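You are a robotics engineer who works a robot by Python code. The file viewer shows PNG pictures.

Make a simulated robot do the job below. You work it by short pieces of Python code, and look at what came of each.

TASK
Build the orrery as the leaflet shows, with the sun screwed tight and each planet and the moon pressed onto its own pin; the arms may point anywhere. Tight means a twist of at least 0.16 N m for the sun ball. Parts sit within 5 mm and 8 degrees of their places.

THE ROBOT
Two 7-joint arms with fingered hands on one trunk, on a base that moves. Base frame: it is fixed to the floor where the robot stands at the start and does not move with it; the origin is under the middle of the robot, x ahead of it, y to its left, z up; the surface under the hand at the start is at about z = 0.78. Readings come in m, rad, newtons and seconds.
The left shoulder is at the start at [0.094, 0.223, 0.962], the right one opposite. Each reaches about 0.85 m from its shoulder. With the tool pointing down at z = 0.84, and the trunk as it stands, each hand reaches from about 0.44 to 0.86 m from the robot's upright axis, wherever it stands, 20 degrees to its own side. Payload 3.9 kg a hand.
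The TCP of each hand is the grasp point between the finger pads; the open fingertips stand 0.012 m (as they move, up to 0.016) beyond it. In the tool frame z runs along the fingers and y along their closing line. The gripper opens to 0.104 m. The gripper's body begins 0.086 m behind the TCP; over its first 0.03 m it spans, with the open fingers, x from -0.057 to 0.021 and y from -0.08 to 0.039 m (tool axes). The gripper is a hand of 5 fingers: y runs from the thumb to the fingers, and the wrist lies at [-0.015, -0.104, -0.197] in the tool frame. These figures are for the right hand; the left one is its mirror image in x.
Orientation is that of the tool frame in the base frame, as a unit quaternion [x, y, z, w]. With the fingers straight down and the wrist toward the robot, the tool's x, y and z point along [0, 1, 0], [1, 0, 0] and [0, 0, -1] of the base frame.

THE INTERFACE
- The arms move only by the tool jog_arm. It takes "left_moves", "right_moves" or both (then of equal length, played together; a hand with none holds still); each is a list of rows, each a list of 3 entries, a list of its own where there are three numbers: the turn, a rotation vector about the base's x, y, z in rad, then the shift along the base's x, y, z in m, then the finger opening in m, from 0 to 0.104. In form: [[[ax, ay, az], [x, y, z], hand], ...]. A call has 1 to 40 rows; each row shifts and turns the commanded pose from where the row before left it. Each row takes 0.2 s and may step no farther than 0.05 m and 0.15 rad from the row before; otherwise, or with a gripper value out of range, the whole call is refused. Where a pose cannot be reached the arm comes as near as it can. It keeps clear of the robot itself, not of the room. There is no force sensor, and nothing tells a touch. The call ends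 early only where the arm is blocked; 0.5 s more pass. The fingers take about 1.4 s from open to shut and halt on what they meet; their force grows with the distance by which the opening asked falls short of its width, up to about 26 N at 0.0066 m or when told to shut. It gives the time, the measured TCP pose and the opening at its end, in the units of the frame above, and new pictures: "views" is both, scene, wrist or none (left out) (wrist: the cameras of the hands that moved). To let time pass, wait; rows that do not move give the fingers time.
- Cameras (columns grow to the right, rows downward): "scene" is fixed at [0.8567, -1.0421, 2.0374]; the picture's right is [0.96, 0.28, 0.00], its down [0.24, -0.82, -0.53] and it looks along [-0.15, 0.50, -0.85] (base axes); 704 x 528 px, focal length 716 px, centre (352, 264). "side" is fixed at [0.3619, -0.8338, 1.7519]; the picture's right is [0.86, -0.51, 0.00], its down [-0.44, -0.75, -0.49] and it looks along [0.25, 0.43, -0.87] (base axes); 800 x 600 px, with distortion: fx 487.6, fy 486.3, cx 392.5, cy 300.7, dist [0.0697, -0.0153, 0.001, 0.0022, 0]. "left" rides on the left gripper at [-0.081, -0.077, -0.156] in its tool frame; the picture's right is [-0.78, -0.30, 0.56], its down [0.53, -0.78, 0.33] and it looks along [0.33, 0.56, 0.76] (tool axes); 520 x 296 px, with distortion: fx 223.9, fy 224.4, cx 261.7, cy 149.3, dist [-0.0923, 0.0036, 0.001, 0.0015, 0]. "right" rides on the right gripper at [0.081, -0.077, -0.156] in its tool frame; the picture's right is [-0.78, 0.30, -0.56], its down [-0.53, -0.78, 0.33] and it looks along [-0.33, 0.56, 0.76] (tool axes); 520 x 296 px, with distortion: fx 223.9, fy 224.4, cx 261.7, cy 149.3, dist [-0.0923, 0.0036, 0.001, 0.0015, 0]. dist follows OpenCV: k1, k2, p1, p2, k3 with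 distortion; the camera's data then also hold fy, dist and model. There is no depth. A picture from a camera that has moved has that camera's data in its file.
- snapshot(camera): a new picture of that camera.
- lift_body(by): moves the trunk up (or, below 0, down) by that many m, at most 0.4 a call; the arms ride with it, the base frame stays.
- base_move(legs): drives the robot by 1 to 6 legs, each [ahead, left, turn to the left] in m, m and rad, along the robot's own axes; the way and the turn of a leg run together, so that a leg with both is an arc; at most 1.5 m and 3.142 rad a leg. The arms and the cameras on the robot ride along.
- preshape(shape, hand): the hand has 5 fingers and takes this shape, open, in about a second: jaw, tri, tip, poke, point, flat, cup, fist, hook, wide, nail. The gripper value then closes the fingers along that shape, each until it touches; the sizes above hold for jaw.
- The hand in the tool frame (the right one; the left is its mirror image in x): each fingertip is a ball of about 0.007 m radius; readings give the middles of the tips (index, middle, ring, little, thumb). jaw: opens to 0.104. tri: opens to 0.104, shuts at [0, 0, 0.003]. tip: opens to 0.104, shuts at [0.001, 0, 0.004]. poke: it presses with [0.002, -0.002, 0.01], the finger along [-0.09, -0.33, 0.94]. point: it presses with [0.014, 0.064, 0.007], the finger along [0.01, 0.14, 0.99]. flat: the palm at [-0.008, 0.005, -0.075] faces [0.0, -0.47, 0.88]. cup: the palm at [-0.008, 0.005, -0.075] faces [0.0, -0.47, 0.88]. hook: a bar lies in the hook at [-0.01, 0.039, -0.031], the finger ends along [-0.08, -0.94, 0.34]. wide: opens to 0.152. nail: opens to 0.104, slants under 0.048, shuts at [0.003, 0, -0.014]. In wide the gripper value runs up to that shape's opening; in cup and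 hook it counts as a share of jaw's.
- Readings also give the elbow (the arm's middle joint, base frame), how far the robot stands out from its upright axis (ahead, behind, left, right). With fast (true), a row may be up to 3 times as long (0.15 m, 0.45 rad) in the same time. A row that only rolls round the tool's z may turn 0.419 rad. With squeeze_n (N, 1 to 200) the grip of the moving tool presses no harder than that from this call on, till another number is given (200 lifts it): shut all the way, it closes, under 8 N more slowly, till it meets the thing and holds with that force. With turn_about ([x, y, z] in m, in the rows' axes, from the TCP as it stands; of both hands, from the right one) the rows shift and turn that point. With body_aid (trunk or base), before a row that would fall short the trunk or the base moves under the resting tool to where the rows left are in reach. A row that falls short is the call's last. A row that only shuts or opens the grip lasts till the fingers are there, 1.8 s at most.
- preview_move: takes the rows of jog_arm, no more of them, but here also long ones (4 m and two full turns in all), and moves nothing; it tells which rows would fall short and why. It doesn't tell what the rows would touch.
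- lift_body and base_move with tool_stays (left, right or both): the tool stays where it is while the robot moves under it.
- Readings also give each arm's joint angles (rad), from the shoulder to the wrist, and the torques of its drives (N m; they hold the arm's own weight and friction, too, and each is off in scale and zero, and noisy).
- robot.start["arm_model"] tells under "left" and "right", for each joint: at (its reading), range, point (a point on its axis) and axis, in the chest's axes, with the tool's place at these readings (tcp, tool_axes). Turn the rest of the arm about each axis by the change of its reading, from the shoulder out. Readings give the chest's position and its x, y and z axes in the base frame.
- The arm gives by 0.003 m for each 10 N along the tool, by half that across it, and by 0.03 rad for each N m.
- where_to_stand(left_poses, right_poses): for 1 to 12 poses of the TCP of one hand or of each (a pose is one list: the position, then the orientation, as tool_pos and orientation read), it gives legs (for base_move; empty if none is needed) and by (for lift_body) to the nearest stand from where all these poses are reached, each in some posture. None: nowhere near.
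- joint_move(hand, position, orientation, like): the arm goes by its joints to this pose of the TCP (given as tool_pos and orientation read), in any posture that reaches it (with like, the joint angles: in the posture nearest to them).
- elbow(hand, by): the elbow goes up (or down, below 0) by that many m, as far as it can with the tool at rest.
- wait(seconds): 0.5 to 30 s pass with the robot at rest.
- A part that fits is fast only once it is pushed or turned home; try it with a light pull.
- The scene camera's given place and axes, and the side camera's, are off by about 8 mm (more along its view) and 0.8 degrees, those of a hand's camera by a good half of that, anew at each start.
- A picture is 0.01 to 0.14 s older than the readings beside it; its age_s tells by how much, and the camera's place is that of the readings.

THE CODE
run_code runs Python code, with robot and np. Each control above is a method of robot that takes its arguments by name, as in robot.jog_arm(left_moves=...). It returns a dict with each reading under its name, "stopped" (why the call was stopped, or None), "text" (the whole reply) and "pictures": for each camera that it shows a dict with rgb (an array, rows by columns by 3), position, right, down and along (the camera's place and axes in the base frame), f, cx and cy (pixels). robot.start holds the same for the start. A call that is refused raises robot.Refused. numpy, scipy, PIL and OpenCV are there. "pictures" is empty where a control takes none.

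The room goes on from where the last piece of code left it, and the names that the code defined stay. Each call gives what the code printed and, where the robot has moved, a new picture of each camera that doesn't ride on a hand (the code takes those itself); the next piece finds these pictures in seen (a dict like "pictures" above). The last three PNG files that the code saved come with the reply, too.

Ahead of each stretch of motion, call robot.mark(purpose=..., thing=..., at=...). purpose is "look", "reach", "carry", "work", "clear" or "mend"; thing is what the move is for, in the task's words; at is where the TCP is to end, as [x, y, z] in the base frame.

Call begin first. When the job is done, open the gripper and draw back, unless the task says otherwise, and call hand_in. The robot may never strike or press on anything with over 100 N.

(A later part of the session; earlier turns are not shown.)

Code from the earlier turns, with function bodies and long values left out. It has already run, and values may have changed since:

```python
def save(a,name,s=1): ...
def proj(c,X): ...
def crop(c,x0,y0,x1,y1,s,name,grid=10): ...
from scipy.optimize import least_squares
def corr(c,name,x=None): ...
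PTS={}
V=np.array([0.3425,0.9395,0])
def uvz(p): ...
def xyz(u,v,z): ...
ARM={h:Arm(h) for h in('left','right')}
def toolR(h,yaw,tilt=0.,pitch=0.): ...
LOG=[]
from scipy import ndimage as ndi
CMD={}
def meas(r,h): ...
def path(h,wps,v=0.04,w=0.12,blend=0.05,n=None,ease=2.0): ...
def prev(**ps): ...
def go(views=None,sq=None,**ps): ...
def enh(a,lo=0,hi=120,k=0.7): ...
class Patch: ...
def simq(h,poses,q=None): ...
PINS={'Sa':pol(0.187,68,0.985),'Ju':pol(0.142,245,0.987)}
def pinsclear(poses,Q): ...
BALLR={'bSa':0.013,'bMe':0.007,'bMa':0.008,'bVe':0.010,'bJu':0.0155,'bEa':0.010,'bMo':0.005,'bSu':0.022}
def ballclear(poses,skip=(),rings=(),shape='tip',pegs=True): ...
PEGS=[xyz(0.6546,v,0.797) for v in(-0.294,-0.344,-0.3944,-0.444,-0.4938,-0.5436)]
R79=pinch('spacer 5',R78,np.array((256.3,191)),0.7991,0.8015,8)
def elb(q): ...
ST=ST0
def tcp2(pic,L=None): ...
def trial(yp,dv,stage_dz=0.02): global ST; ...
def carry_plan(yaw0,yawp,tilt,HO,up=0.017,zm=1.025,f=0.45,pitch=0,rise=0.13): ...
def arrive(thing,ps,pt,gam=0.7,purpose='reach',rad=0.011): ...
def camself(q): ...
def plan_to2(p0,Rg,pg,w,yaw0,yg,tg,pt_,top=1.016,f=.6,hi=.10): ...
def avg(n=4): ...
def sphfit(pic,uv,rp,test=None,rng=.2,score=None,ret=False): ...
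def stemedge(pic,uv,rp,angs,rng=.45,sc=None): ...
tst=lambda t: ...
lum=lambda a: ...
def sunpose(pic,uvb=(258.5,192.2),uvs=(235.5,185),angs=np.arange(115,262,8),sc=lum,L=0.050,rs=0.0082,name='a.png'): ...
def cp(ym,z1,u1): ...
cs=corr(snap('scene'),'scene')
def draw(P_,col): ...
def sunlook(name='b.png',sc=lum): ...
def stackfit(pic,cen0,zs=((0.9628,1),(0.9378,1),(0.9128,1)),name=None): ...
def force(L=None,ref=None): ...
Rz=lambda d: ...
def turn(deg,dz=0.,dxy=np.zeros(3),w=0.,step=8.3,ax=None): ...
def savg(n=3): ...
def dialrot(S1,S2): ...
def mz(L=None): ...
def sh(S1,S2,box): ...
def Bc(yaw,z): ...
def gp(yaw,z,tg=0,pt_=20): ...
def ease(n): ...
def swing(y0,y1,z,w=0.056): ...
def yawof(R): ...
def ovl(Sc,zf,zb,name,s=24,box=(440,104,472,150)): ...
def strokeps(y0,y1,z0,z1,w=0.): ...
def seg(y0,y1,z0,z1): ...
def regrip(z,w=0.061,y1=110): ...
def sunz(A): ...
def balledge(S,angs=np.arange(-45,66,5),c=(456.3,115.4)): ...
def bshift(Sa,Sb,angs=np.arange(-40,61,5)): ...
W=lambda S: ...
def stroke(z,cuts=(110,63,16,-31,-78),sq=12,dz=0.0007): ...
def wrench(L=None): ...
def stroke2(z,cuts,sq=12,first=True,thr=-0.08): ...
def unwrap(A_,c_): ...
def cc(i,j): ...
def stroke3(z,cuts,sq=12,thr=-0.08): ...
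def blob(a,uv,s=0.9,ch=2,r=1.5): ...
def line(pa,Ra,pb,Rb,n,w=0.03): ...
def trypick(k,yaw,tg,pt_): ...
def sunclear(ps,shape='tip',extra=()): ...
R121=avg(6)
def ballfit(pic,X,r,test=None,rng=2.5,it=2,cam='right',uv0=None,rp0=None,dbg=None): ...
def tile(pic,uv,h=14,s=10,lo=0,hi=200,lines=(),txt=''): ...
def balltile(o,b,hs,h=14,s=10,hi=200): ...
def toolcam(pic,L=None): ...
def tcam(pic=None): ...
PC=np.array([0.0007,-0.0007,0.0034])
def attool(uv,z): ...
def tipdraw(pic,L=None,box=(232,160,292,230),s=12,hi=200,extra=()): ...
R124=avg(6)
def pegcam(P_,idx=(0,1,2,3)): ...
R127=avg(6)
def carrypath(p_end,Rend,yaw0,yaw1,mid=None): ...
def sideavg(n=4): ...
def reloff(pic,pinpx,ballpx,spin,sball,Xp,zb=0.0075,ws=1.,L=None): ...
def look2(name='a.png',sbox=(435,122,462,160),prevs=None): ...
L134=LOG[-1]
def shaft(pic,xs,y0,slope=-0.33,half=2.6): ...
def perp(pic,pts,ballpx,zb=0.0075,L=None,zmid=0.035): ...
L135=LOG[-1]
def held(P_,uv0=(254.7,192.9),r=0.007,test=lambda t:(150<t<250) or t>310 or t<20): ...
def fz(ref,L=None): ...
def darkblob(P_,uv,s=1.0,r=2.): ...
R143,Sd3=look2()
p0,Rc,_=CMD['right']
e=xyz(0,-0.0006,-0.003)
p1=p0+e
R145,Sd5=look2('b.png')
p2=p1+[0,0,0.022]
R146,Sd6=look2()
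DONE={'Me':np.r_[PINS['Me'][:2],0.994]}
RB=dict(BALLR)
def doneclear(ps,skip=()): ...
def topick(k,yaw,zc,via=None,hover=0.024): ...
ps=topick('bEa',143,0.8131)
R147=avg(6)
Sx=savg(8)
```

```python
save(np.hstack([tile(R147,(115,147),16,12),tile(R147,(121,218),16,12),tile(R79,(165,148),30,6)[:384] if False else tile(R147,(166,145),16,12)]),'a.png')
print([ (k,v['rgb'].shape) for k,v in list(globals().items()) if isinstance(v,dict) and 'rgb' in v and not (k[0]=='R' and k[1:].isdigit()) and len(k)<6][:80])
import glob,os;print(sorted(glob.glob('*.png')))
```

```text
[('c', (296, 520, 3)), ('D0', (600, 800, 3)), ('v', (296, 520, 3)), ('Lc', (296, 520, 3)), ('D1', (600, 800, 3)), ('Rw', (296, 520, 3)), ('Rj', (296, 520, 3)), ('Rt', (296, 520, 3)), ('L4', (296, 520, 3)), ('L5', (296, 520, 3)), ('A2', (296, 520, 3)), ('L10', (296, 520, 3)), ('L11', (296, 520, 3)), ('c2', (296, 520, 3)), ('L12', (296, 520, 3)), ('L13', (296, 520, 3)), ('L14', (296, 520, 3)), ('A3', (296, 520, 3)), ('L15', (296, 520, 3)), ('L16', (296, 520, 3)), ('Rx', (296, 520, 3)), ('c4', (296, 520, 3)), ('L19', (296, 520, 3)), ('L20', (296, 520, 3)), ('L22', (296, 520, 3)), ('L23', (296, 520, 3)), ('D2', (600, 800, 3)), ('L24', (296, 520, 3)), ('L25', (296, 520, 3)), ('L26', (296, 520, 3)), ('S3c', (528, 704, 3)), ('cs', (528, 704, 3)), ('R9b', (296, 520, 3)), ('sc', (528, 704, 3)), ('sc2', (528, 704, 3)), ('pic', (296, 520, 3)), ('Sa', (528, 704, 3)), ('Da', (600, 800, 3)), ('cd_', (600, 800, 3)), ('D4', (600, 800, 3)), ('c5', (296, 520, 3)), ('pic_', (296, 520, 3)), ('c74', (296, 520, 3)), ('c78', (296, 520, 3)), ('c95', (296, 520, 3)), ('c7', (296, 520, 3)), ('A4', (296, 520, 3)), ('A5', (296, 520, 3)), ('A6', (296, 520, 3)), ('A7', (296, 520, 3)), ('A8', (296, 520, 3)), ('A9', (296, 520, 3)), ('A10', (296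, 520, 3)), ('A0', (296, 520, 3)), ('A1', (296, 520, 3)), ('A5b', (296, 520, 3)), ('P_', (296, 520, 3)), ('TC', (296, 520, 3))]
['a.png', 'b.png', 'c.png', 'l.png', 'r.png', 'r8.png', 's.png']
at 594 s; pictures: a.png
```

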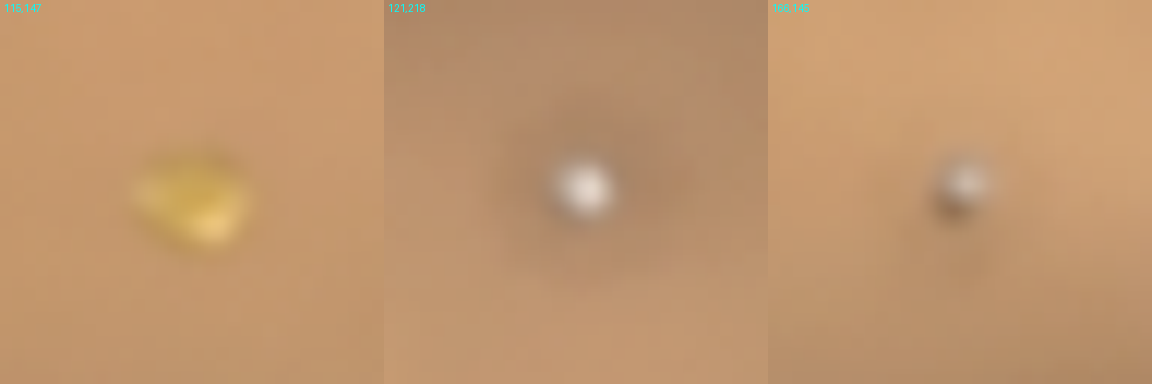

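```python
print(pegcam(R147,(3,4,5)),uvz(tcp2(R147)[0]),uvz(CMD['right'][0]))
o=ballfit(R147,PTS['bEa'],0.0096,rng=3.5);print(o['uv'],o['n'],o['al']*224)
# reference from Mercury: hover R121 (cmd z .8309, ball at tool z) and the closed grips
for nm,P_,zc in (('R121',R121,.8309),('R124',R124,.8075),('R127',R127,.812),('R147',R147,CMD['right'][0][2])):
    print(nm,zc,'cam z',round(corr(P_,'right')['position'][2],4),'peg z',pegcam(P_,(3,4,5) if nm=='R147' else (0,1,2,3))[0][2])
GP=np.array([254.8,191.0]);G=attool(GP,0.0048);print(G*1000)
```

```text
(array([ 0.7264, -0.5926,  0.9868]), array([ 0.3366, -0.4544,  0.3878]), array([ 0. , -0.6, -0.1,  0.1,  0. ,  0.4])) [ 0.7121 -0.4863  0.8342] [ 0.7103 -0.488   0.8371]
[242.3636 192.8767] 55 10.294041750162066
R121 0.8309 cam z 0.982 peg z 0.9846400726439761
R124 0.8075 cam z 0.9581 peg z 0.9597403696986402
R127 0.812 cam z 0.9625 peg z 0.9641002530166364
R147 0.8371000000000001 cam z 0.9864 peg z 0.9867788702691839
[-0.3676  0.2935  4.8   ]
at 594 s; pictures: none, as the robot has not moved
```

```python
def down_to(thing,uv,dz,w,cmd=None):
    b=attool(uv,0.0048+dz);p0,Rc,_=CMD['right'];e=Rc@(b-G);e[2]=-(cmd or dz);print(uvz(e)*1000);p1=p0+e
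    robot.mark(purpose='reach',thing=thing,at=p1.tolist())
    r=go(right=[(p0+e*[.7,.7,.35],Rc,w+.003),(p0+e*[1,1,.8],Rc,w),(p1,Rc,w)]);P_=avg(6);print(ST['right_fingertips'][0],ST['right_fingertips'][4],'cam z',corr(P_,'right')['position'][2].round(4));return P_
R148=down_to('Earth ball',o['uv'],0.0222,0.028,0.0214);L148=LOG[-1];print(pegcam(R148,(3,4,5)))
p,R=meas(ST,'right');o=ballfit(R148,p+R@G,0.0096,rng=3,uv0=GP);print(o['uv'],o['n'],(attool(o['uv'],0.0048)-G)*1000,o['al']*224)
save(tipdraw(R148,extra=[(o['pts'],(0,255,255))]),'a.png')
```

```text
[ -2.4871   1.1286 -21.4   ]
right meas-cmd uvz [ 2.8097  1.0985 -3.7   ] mm [-0.0036  0.0048 -0.0098]
clock 595.2 stopped None
right uvz [ 0.7107 -0.4858  0.812 ] w 0.0251 q [ 1.13  1.32 -2.07  0.98  2.46 -1.34 -2.72] el [ 0.5895 -0.5038  1.2213] clr 0.083
["right joints allow a turn about the tool's z of: [0.698, -0.698]"]
[0.0003, 0.0212, 0.0045] [-0.0002, -0.0217, 0.0034] cam z 0.9654
(array([ 0.7237, -0.5912,  0.9632]), array([-0.3164,  1.3103, -2.1543]), array([-0.1, -0.3,  0.2,  0.2, -0.1,  0.1]))
[254.8252 190.9652] 49 [-0.0115  0.0396  0.    ] 11.453731710437008
at 595 s; pictures: scene, side, a.png
```

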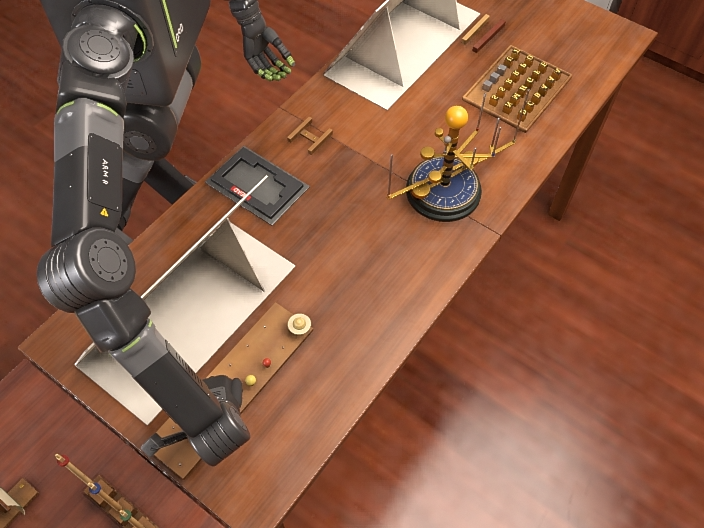

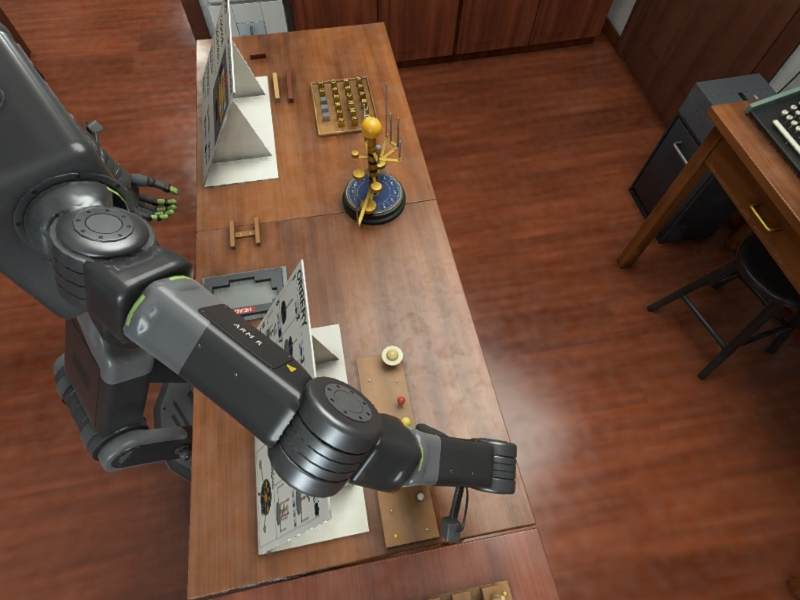

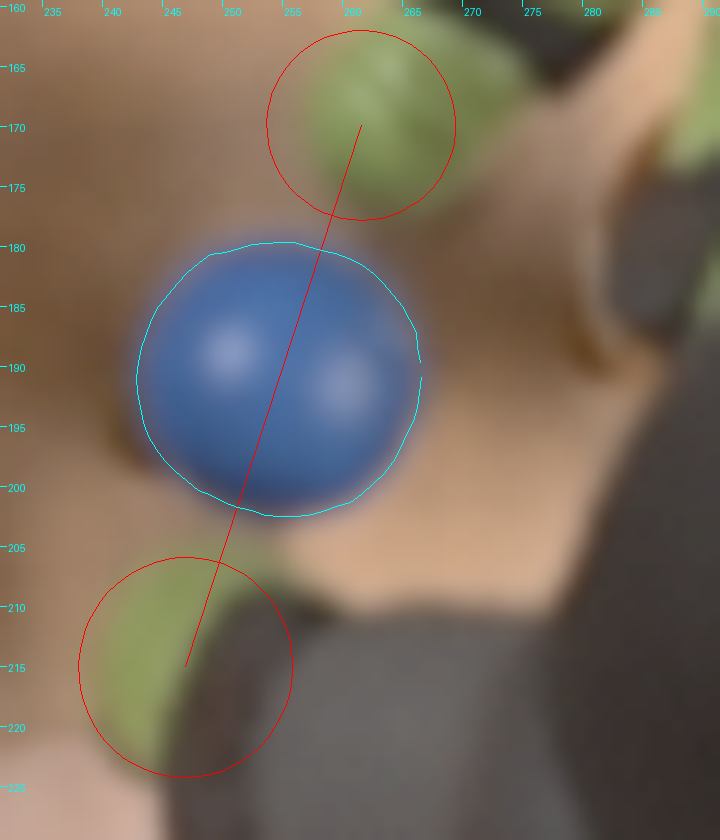

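```python
def close_lift(thing,r_,dz=0.019,sq=2.5,e=np.zeros(3)):
    p0,Rc,w=CMD['right'];p0=p0+Rc@e
    robot.mark(purpose='reach',thing=thing,at=p0.tolist())
    r=go(right=([(p0,Rc,w)] if np.any(e) else [])+[(p0,Rc,0.0)],sq=sq);Pa=avg(4);La=LOG[-1];held(Pa,GP,r_)
    robot.mark(purpose='carry',thing=thing,at=(p0+[0,0,dz]).tolist())
    r=go(right=[(p0+[0,0,dz*k],Rc,0.0) for k in (.06,.2,.45,.78,1)]);Pb=avg(6);Lb=LOG[-1];uv=held(Pb,GP,r_);print(ST['right_fingertips'][0],ST['right_fingertips'][4])
    save(np.hstack([tipdraw(P_,L_,box=(228,162,282,226),s=13) for P_,L_ in ((Pa,La),(Pb,Lb))]),'a.png');return Pb,uv
R149,bpx=close_lift('Earth ball',0.0096,dz=0.022);L149=LOG[-1]
```

```text
right meas-cmd uvz [ 1.1167  2.8229 -2.4   ] mm [-0.0036  0.0048 -0.0098]
clock 596.4 stopped None
right uvz [ 0.709  -0.484   0.8133] w 0.014 q [ 1.13  1.32 -2.07  0.99  2.46 -1.34 -2.72] el [ 0.5894 -0.5077  1.2212] clr 0.083
["right joints allow a turn about the tool's z of: [0.698, -0.698]"]
ball px [254.89 191.48] 27 11.65
right meas-cmd uvz [-0.6008  3.1547 -1.2   ] mm [-0.0052  0.0036 -0.0098]
clock 597.8 stopped None
right uvz [ 0.7072 -0.4837  0.8365] w 0.014 q [ 1.2   1.4  -2.05  1.08  2.38 -1.36 -2.66] el [ 0.5757 -0.5215  1.2372] clr 0.091
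["right joints allow a turn about the tool's z of: [2.443, -0.698]"]
ball px [255.04 191.38] 28 11.49
[-0.0002, 0.0137, 0.0032] [-0.0002, -0.0168, 0.0028]
at 598 s; pictures: scene, side, a.png
```

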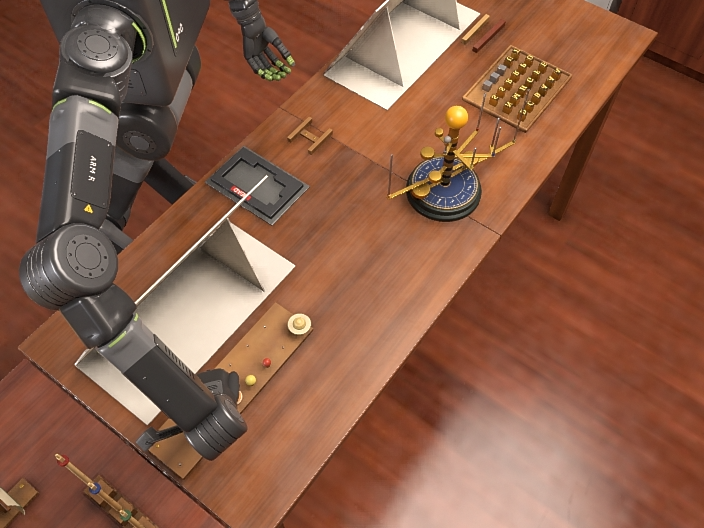

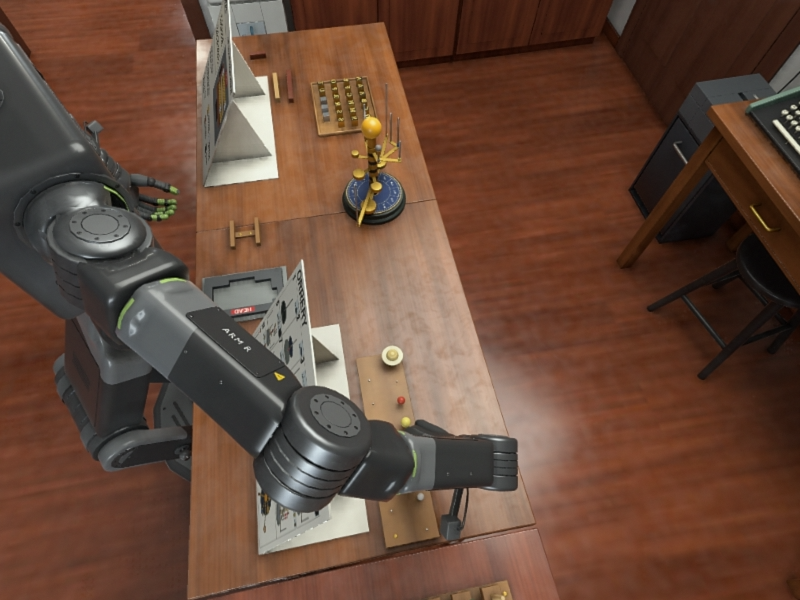

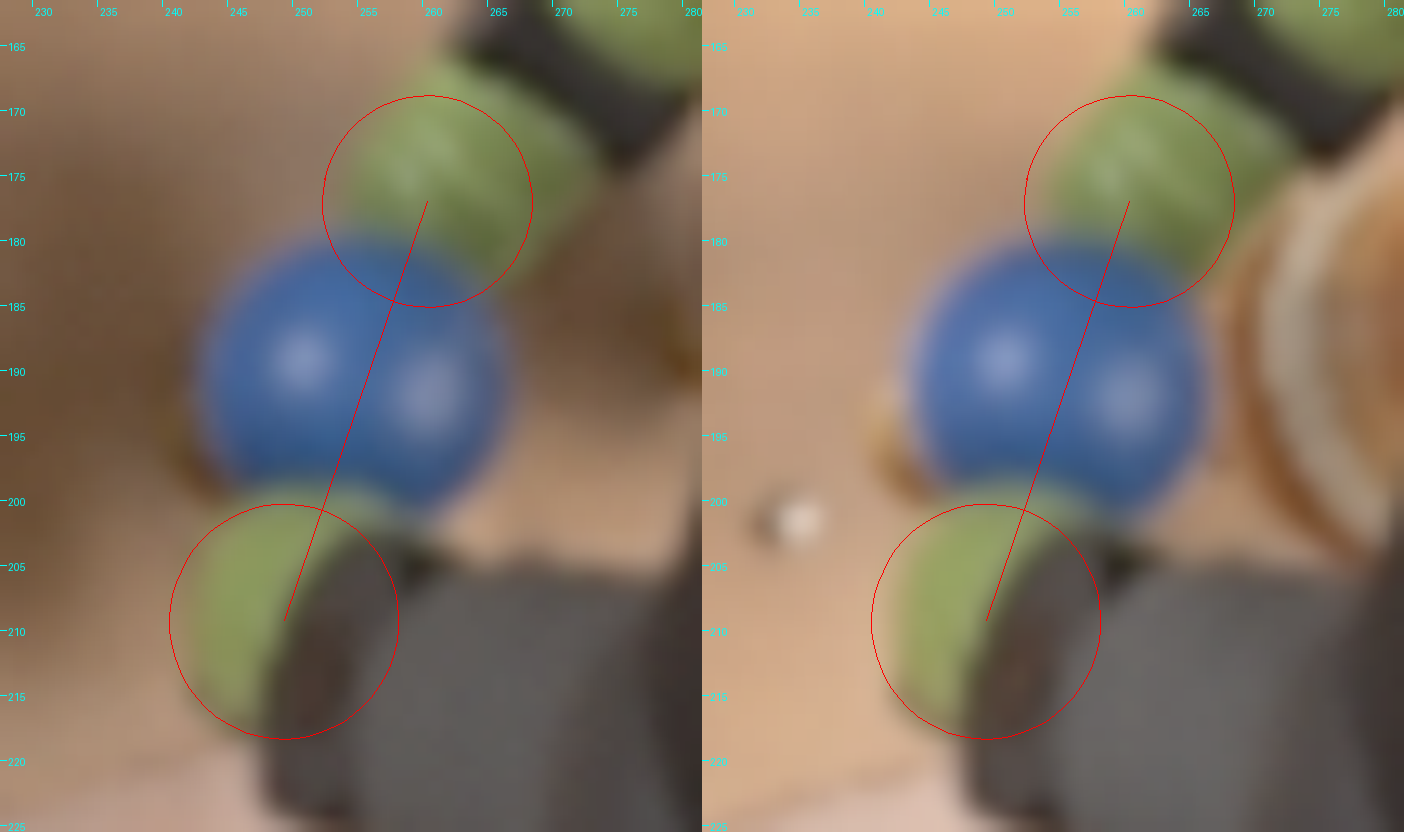

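```python
def carry2(k,yaw1,zh,bpx,comp=(-0.001,0.003),tg=0,pt_=0,run=True,mid=(0.80,0.02,1.045)):
    p0,R0,_=CMD['right'];yaw0=yawof(R0)%360;Rg=toolR('right',yaw1,tg,pt_);b=attool(bpx,0.0048)
    pe=np.r_[(PINS[k]-Rg@b)[:2],zh]-xyz(*comp,0);f=lambda a,t=0:toolR('right',yaw0+(yaw1-yaw0)*a,t,0)
    wp=[(p0+[0,0,.03],None,None),(xyz(0.76,min(p0@V+0.13,-0.12),0.92),f(.2),None),(xyz(*mid),f(.7),None),(pe+[0,0,.028],Rg,None),(pe,None,None)]
    ps=path('right',wp,v=0.038,w=0.115,blend=0.05,ease=2.5);Q,cl=simq('right',ps)
    print(len(ps),'cl',cl.min().round(3),'q6',np.abs(Q[:,5]).min().round(2),'cam',min(camself(q) for q in Q).round(3),Q[-1].round(2),'pins',pinsclear(ps,Q).min().round(3),'done',doneclear(ps).min().round(3),ballclear(ps),'jm',np.minimum(Q-ARM['right'].rng[:,0],ARM['right'].rng[:,1]-Q).min().round(2))
    return ps
BALLR.pop('bEa')
ps=carry2('Ea',70,1.022,bpx);prev(right=ps)
```

```text
24 cl 0.096 q6 0.67 cam 0.08 [ 1.65  0.08 -2.02  0.8   2.01 -0.67 -0.11] pins 0.028 done 0.038 (0.0312, 'bJu', 0, 0) jm 0.36
every row is in reach
right fingertips at the last pose, as now bent (base frame): [[0.859, -0.039, 1.016], [0.855, -0.057, 1.071], [0.865, -0.071, 1.079], [0.873, -0.079, 1.085], [0.839, -0.062, 1.017]]
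at 598 s; pictures: scene, side
```

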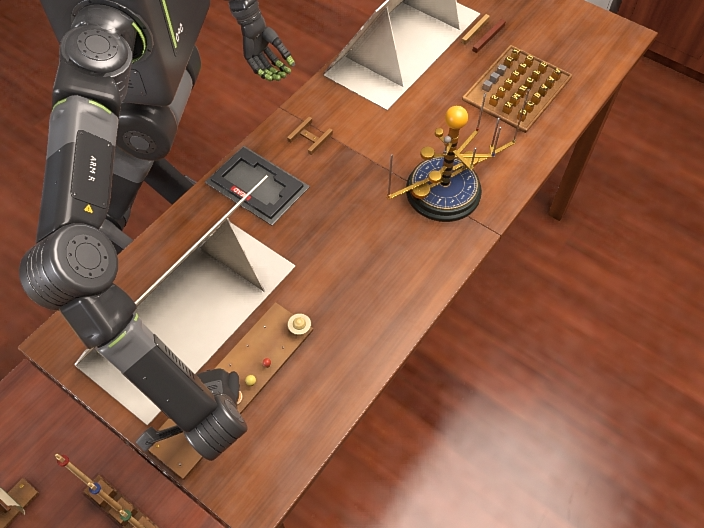

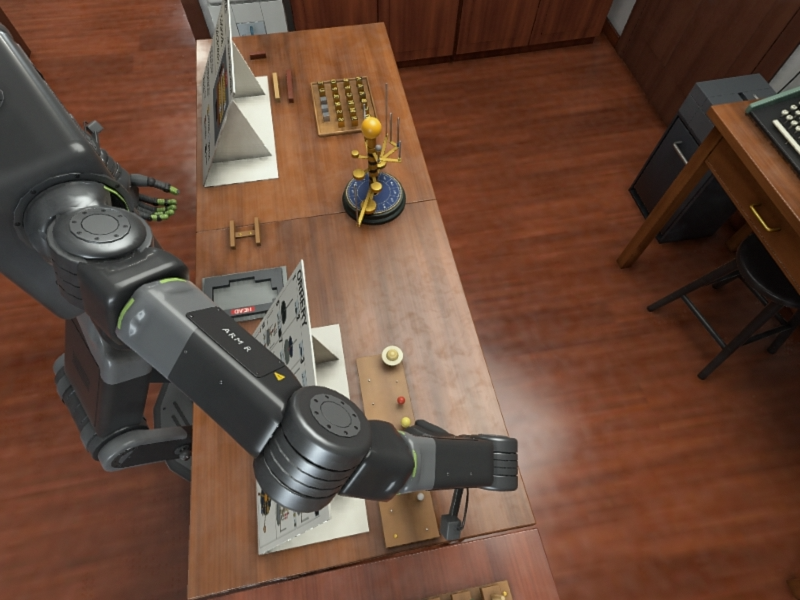

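```python
def look3(k,name='a.png',hs=(17,24)):
    P_=avg(6);S_=savg(8);uv=proj(cs,PINS[k])[0]+[-0.1,1.5];x,y=int(round(uv[0])),int(round(uv[1]))
    a=tipdraw(P_,LOG[-1],box=(220,172,272,217),s=17);b=np.array(crop(enh(S_,20,230),x-14,y-24,x+16,y+14,20,None,grid=5))
    save(np.hstack([a[:760],b[:760]]),name);return P_,S_
robot.mark(purpose='carry',thing='Earth ball',at=ps[-1][0].tolist())
r=go(right=ps);R150,Sa_=look3('Ea');L150=LOG[-1];bpx=held(R150,GP,0.0096);print(uvz(tcp2(R150)[1]))
```

```text
right meas-cmd uvz [0.1595 4.4336 0.2   ] mm [ 0.004   0.008  -0.0056]
clock 605.0 stopped None
right uvz [0.8156 0.2472 1.0222] w 0.0142 q [ 1.65  0.08 -2.01  0.81  2.01 -0.67 -0.1 ] el [ 0.6618 -0.1217  1.2887] clr 0.177
["right joints allow a turn about the tool's z of: [1.396, -0.349]"]
ball px [254.62 191.65] 27 11.32
[0.8134 0.2466 1.021 ]
at 605 s; pictures: scene, side, a.png
```

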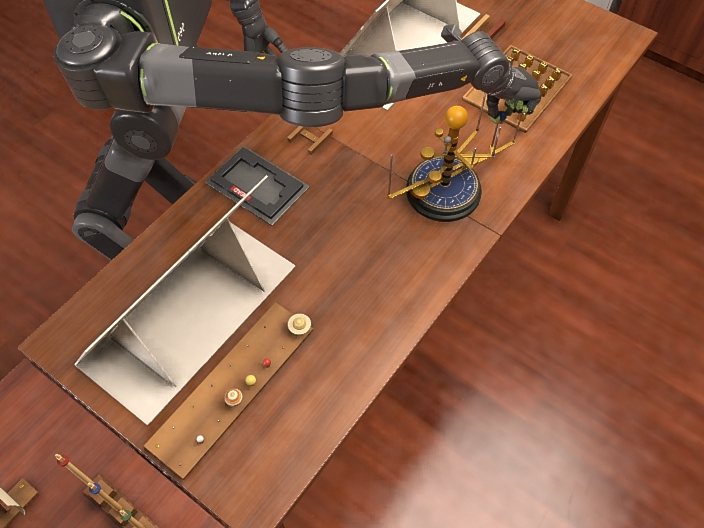

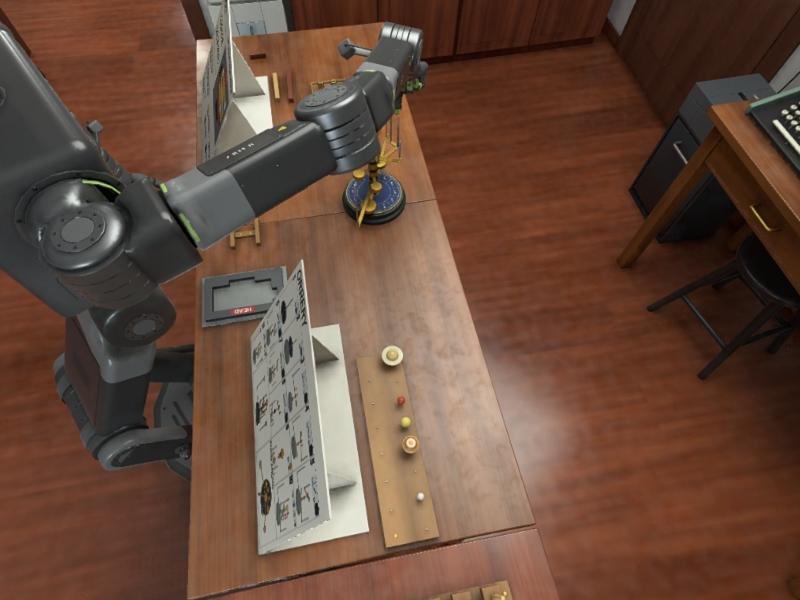

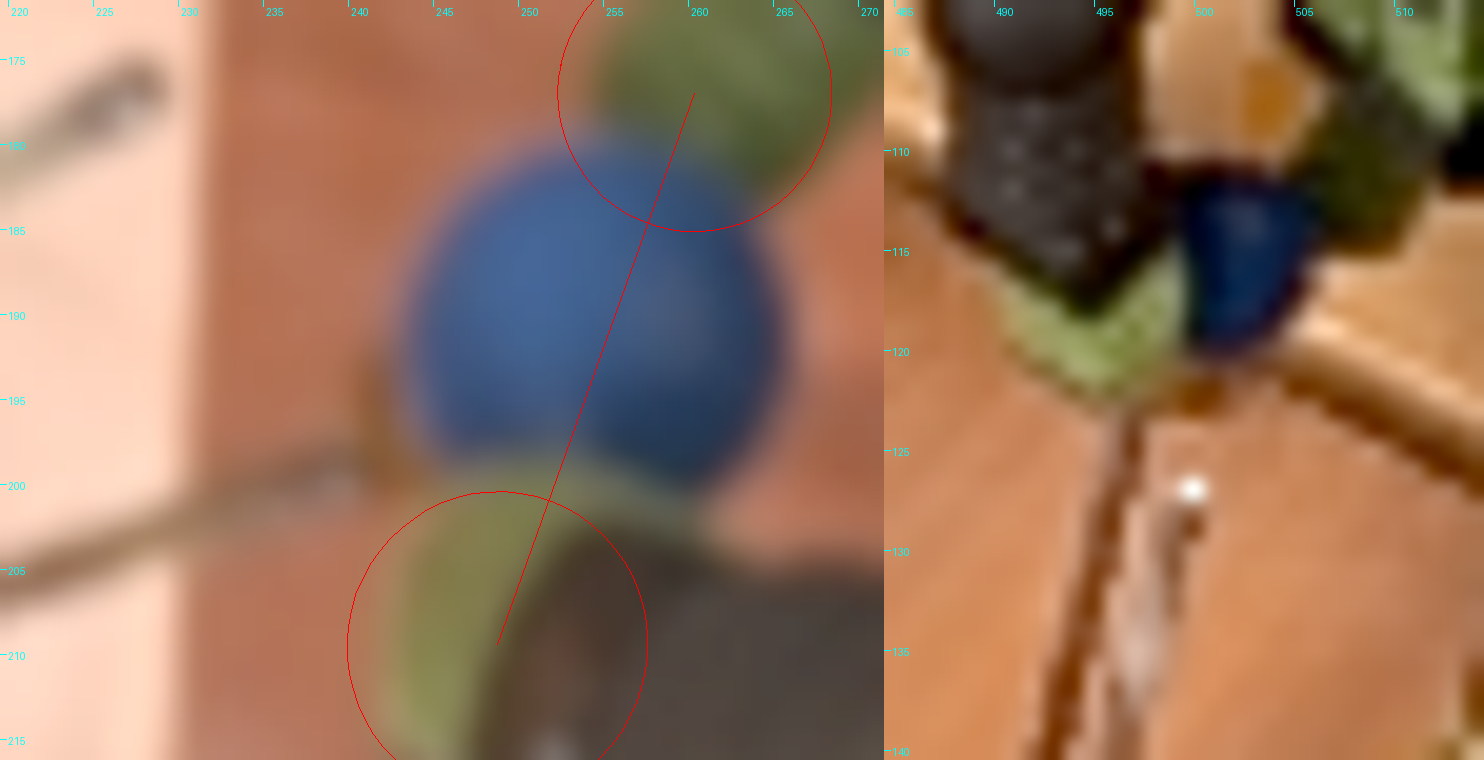

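```python
def sball(S,uv,rp,test,score=None):
    """ball outline in the scene picture, radius known"""
    s=ndi.gaussian_filter(score(S),.4);pts=[]
    for t in np.radians(np.arange(0,360,7.5)):
        if not test(np.degrees(t)): continue
        rr=np.linspace(rp-1.6,rp+1.6,65);x=uv[0]+rr*np.cos(t);y=uv[1]+rr*np.sin(t);v=ndi.map_coordinates(s,[y,x],order=3);i=np.argmin(np.gradient(v))
        if 0<i<64: pts.append((x[i],y[i]))
    pts=np.array(pts);s_=least_squares(lambda c:np.r_[np.linalg.norm(pts-c[:2],axis=1)-c[2],(c[2]-rp)*2],[*uv,rp],loss='cauchy',f_scale=.2);print('scene ball',s_.x.round(2),len(pts),np.median(np.abs(s_.fun)).round(2));return s_.x[:2]
Xp=PINS['Ea'];rp=0.0096*716/((Xp-cs['position'])@cs['along']);print(rp,(proj(cs,Xp+[0,0,.01])-proj(cs,Xp))[0])
sb=sball(Sa_,(501.6,115.3),rp,lambda t:(10<t<110) or (250<t<310),score=lambda S:S[...,2]*.5-S[...,0])
sp=blob(Sa_,(499.9,127),s=.6,r=1.5);print(sp)
P2=shaft(R150,np.arange(221,228.1,1),206);print(P2[:,1].round(2));m,n=perp(R150,P2,bpx,zb=.0048)
P3=shaft(R150,np.arange(233,238.1,1),201.6);print(P3[:,1].round(2));m,n=perp(R150,P3,bpx,zb=.0048)
print(Sa_[123:140,495:503,0].round(0))
reloff(R150,(239.7,199.2),bpx,sp,sb,Xp,zb=0.0048)
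```

```text
4.959041010588657 [ 0.9187 -3.5683]
scene ball [501.17 115.39   4.98] 21 0.09
[499.95 126.95]
[205.79 205.47 205.13 204.79 204.47 204.1  203.7  203.32]
move uv mm [ 0.8  -1.82  0.  ] dir [-0.4   0.92  0.  ]
[200.78 200.31 199.96 199.74 199.58 199.26]
move uv mm [ 0.49 -1.1   0.  ] dir [-0.41  0.91  0.  ]
[[123. 118.  97. 101. 111.  97. 106. 127.]
 [170. 131.  91. 154. 173. 174. 158. 162.]
 [171. 129.  88. 166. 168. 163. 172. 163.]
 [159. 121. 106. 172. 165. 178. 168. 164.]
 [154. 101. 117. 172. 193. 255. 178. 169.]
 [125.  93. 174. 164. 136. 132. 166. 175.]
 [114.  93. 193. 150. 117. 100. 176. 182.]
 [111. 114. 193. 146. 110. 161. 184. 181.]
 [ 99. 120. 186. 155. 109. 173. 185. 182.]
 [ 97. 172. 176. 156. 126. 180. 182. 182.]
 [ 96. 183. 169. 158. 130. 178. 184. 185.]
 [115. 175. 180. 165. 159. 180. 188. 186.]
 [123. 169. 190. 175. 168. 183. 189. 190.]
 [167. 157. 180. 168. 173. 186. 189. 185.]
 [180. 121. 157. 155. 178. 187. 188. 178.]
 [178. 124. 136. 171. 187. 189. 180. 178.]
 [173. 123. 120. 182. 189. 183. 178. 178.]]
e uvz mm [-2.6  0.5 30.7] res [ 0.25 -0.24  0.61 -0.3 ] sd [0.3 0.2 0.6]
at 605 s; pictures: none, as the robot has not moved
```

```python
def step(thing,e,n=3,purpose='carry',sq=None,lead=True):
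    p0,Rc,_=CMD['right'];e=xyz(*np.array(e)/1000);p1=p0+e
    robot.mark(purpose=purpose,thing=thing,at=p1.tolist())
    ks=np.linspace(0,1,n+1)[1:];ps=[(p0+e*np.array([min(1,k*1.5)]*2+[k] if lead else [k]*3),Rc,0.0) for k in ks]
    return go(right=ps,sq=sq)
step('Earth ball',(2.6,-0.2,-10.0))
R151,Sb_=look3('Ea');L151=LOG[-1];bpx=held(R151,GP,0.0096)
sb=sball(Sb_,(501.6,119.),rp,lambda t:(10<t<110) or (250<t<310),score=lambda S:S[...,2]*.5-S[...,0])
P2=shaft(R151,np.arange(221,228.1,1),204.3);print(P2[:,1].round(2));m,n=perp(R151,P2,bpx,zb=.0048)
print('scene off mm',(sb[0]-(499.75+0.257*(127-sb[1])))/0.516*0.97)
```

```text
right meas-cmd uvz [-0.4489  3.5502 -0.9   ] mm [ 0.004   0.008  -0.0056]
clock 606.1 stopped None
right uvz [0.8176 0.2461 1.0111] w 0.0142 q [ 1.62  0.08 -2.01  0.79  2.   -0.66 -0.11] el [ 0.6587 -0.1201  1.2792] clr 0.172
["right joints allow a turn about the tool's z of: [1.396, -0.349]"]
ball px [254.68 191.48] 28 11.23
scene ball [501.15 120.49   4.98] 18 0.06
[203.1  202.68 202.38 202.11 201.85 201.51 200.99 200.62]
move uv mm [-0.22  0.48  0.  ] dir [-0.42  0.91  0.  ]
scene off mm -0.5058045737113176
at 606 s; pictures: scene, side, a.png
```

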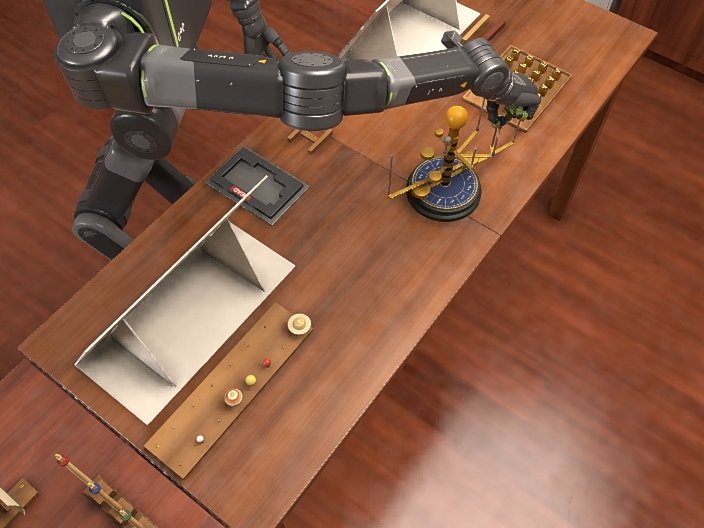

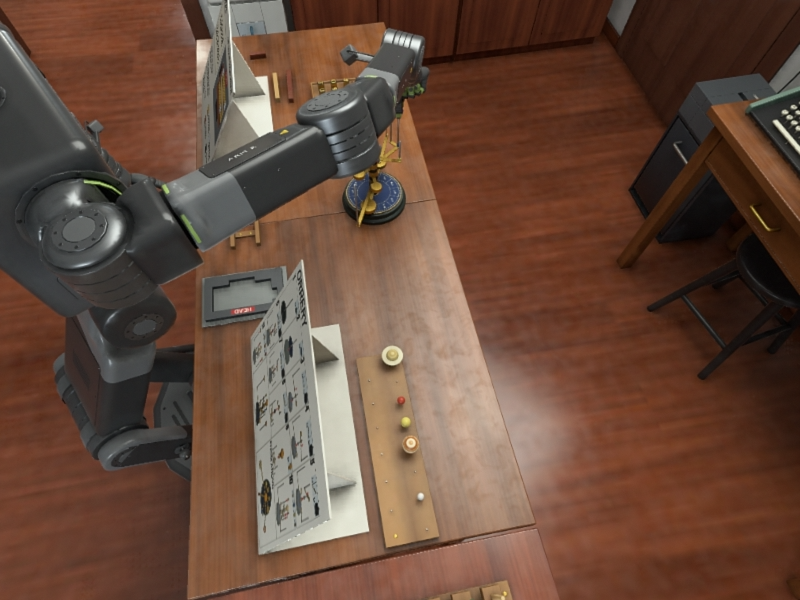

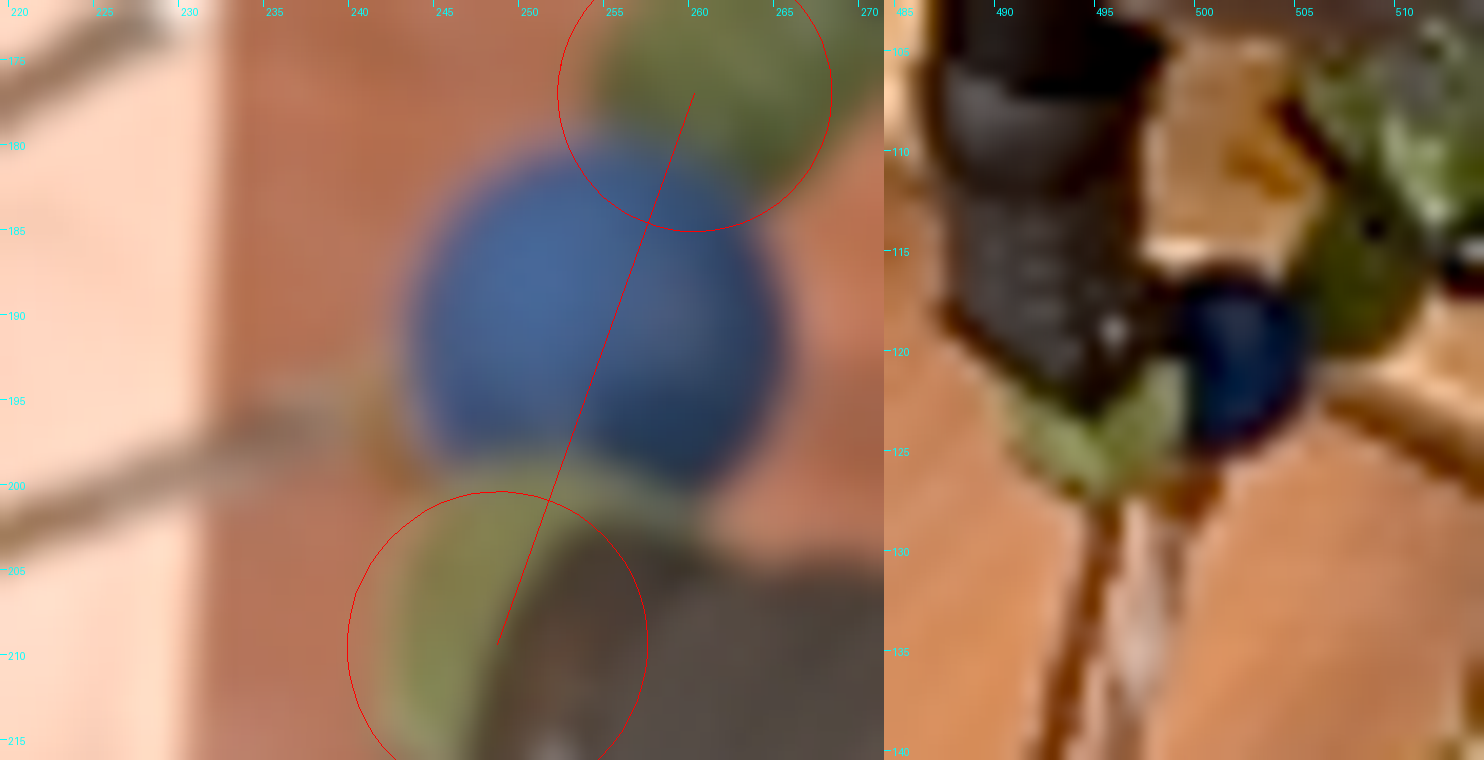

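```python
def enter2(thing,exy,dz):
    p0,Rc,_=CMD['right'];e=xyz(exy[0]/1000,exy[1]/1000,0);n=max(2,int(np.ceil(dz/2.2)));p1=p0+e-[0,0,dz/1000]
    robot.mark(purpose='work',thing=thing+' (press onto its pin)',at=p1.tolist())
    return go(right=([(p0+e-[0,0,.0003],Rc,0.0)] if np.linalg.norm(e)>.0004 else [])+[(p0+e-[0,0,dz/1000*k],Rc,0.0) for k in np.linspace(0,1,n+1)[1:]])
enter2('Earth ball',(0.2,0.9),7.0)
R152,Sc_=look3('Ea');L152=LOG[-1];held(R152,GP,0.0096);print(fz([L150,L151]))
sb=sball(Sc_,(500.6,122.8),rp,lambda t:(10<t<110) or (250<t<310),score=lambda S:S[...,2]*.5-S[...,0])
P2=shaft(R152,np.arange(221,228.1,1),203.8);print(P2[:,1].round(2));m,n=perp(R152,P2,bpx,zb=.0048)
def ecol(S): return blob(S-S[...,[0]],(492.8,153.6),s=.9,ch=2,r=2.5)
print(ecol(Sb_),ecol(Sc_))
```

```text
right meas-cmd uvz [ 0.4961  2.429  -1.3   ] mm [ 0.004   0.008  -0.0056]
clock 607.4 stopped None
right uvz [0.8188 0.2459 1.0037] w 0.0142 q [ 1.61  0.07 -2.    0.77  2.   -0.66 -0.12] el [ 0.6592 -0.1184  1.2734] clr 0.168
["right joints allow a turn about the tool's z of: [1.396, -0.349]"]
ball px [254.63 191.63] 27 11.34
[ 0.  -0.1  0.2]
scene ball [500.7  122.59   5.02] 21 0.08
[204.19 203.81 203.46 203.12 202.81 202.49 202.09 201.6 ]
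move uv mm [ 0.2  -0.44  0.  ] dir [-0.41  0.91  0.  ]
[493.05 154.1 ] [493.2  154.35]
at 607 s; pictures: scene, side, a.png
```

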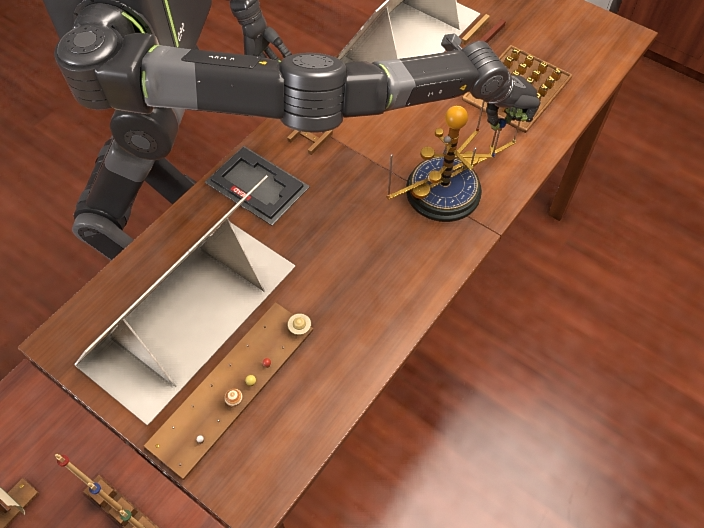

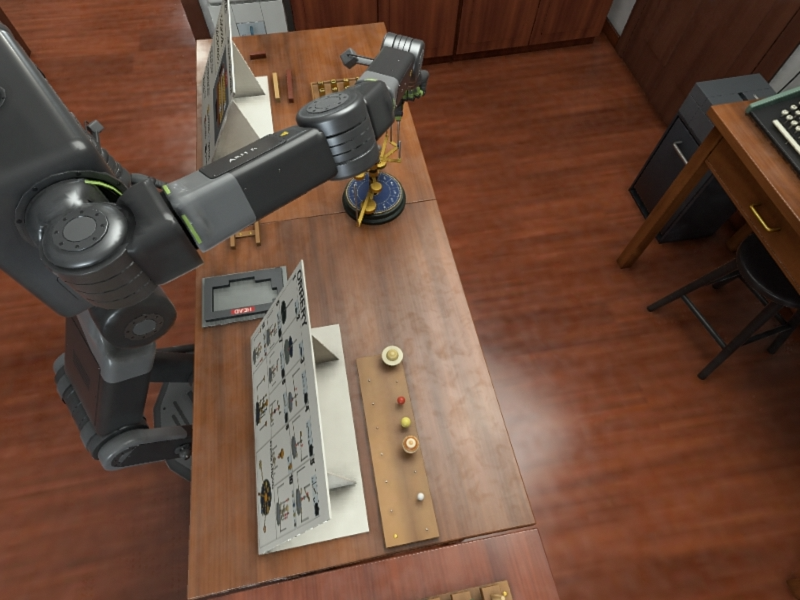

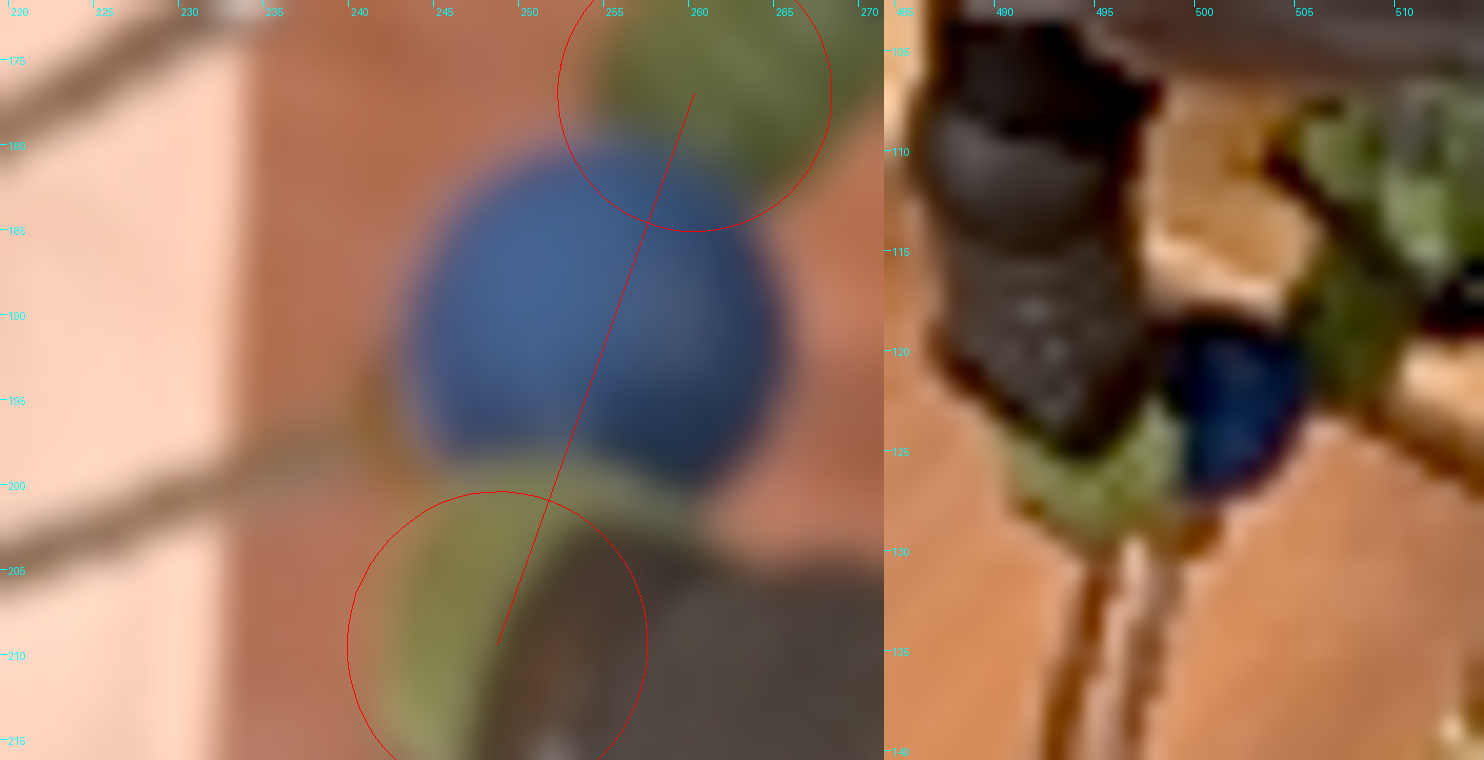

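```python
def edepth(S,guess):
    sb=sball(S,guess,rp,lambda t:(10<t<110) or (250<t<310),score=lambda S:S[...,2]*.5-S[...,0]);c=ecol(S);print('collar',c.round(2),'ball-collar px',(sb-c).round(2));return sb
sb=edepth(Sc_,sb);EL=[]
for i in range(2):
    step('Earth ball (press onto its pin)',(0,0,-2.0),n=1,purpose='work',sq=6)
    P_,S_=look3('Ea',name='ab'[i]+'.png');held(P_,GP,0.0096);f=fz([L150,L151,L152]);print('F',f);sb=edepth(S_,sb+[-.1,.5]);EL.append((P_,S_,LOG[-1]))
    if f[2]>4: break
```

```text
scene ball [500.71 122.58   5.02] 21 0.07
collar [493.2  154.35] ball-collar px [  7.51 -31.77]
right meas-cmd uvz [ 0.4961  2.429  -1.2   ] mm [ 0.004   0.008  -0.0056]
clock 608.0 stopped None
right uvz [0.8188 0.2459 1.0018] w 0.0128 q [ 1.6   0.07 -2.    0.77  2.   -0.66 -0.13] el [ 0.6597 -0.1196  1.2731] clr 0.167
["right joints allow a turn about the tool's z of: [1.396, -0.349]"]
ball px [254.65 192.05] 28 11.31
F [ 0.3  0.3 -0.4]
scene ball [500.54 123.67   5.02] 21 0.09
collar [493.05 154.25] ball-collar px [  7.49 -30.58]
right meas-cmd uvz [ 0.3248  2.8987 -1.3   ] mm [ 0.006   0.008  -0.0056]
clock 608.8 stopped None
right uvz [0.8186 0.2464 0.9997] w 0.0127 q [ 1.6   0.07 -2.    0.77  1.99 -0.65 -0.13] el [ 0.6588 -0.1198  1.2725] clr 0.166
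["right joints allow a turn about the tool's z of: [1.396, -0.349]"]
ball px [254.77 191.83] 28 11.31
F [0.7 0.3 1.4]
scene ball [500.56 124.49   5.02] 21 0.08
collar [492.95 154.6 ] ball-collar px [  7.61 -30.11]
at 609 s; pictures: scene, side, a.png, b.png
```

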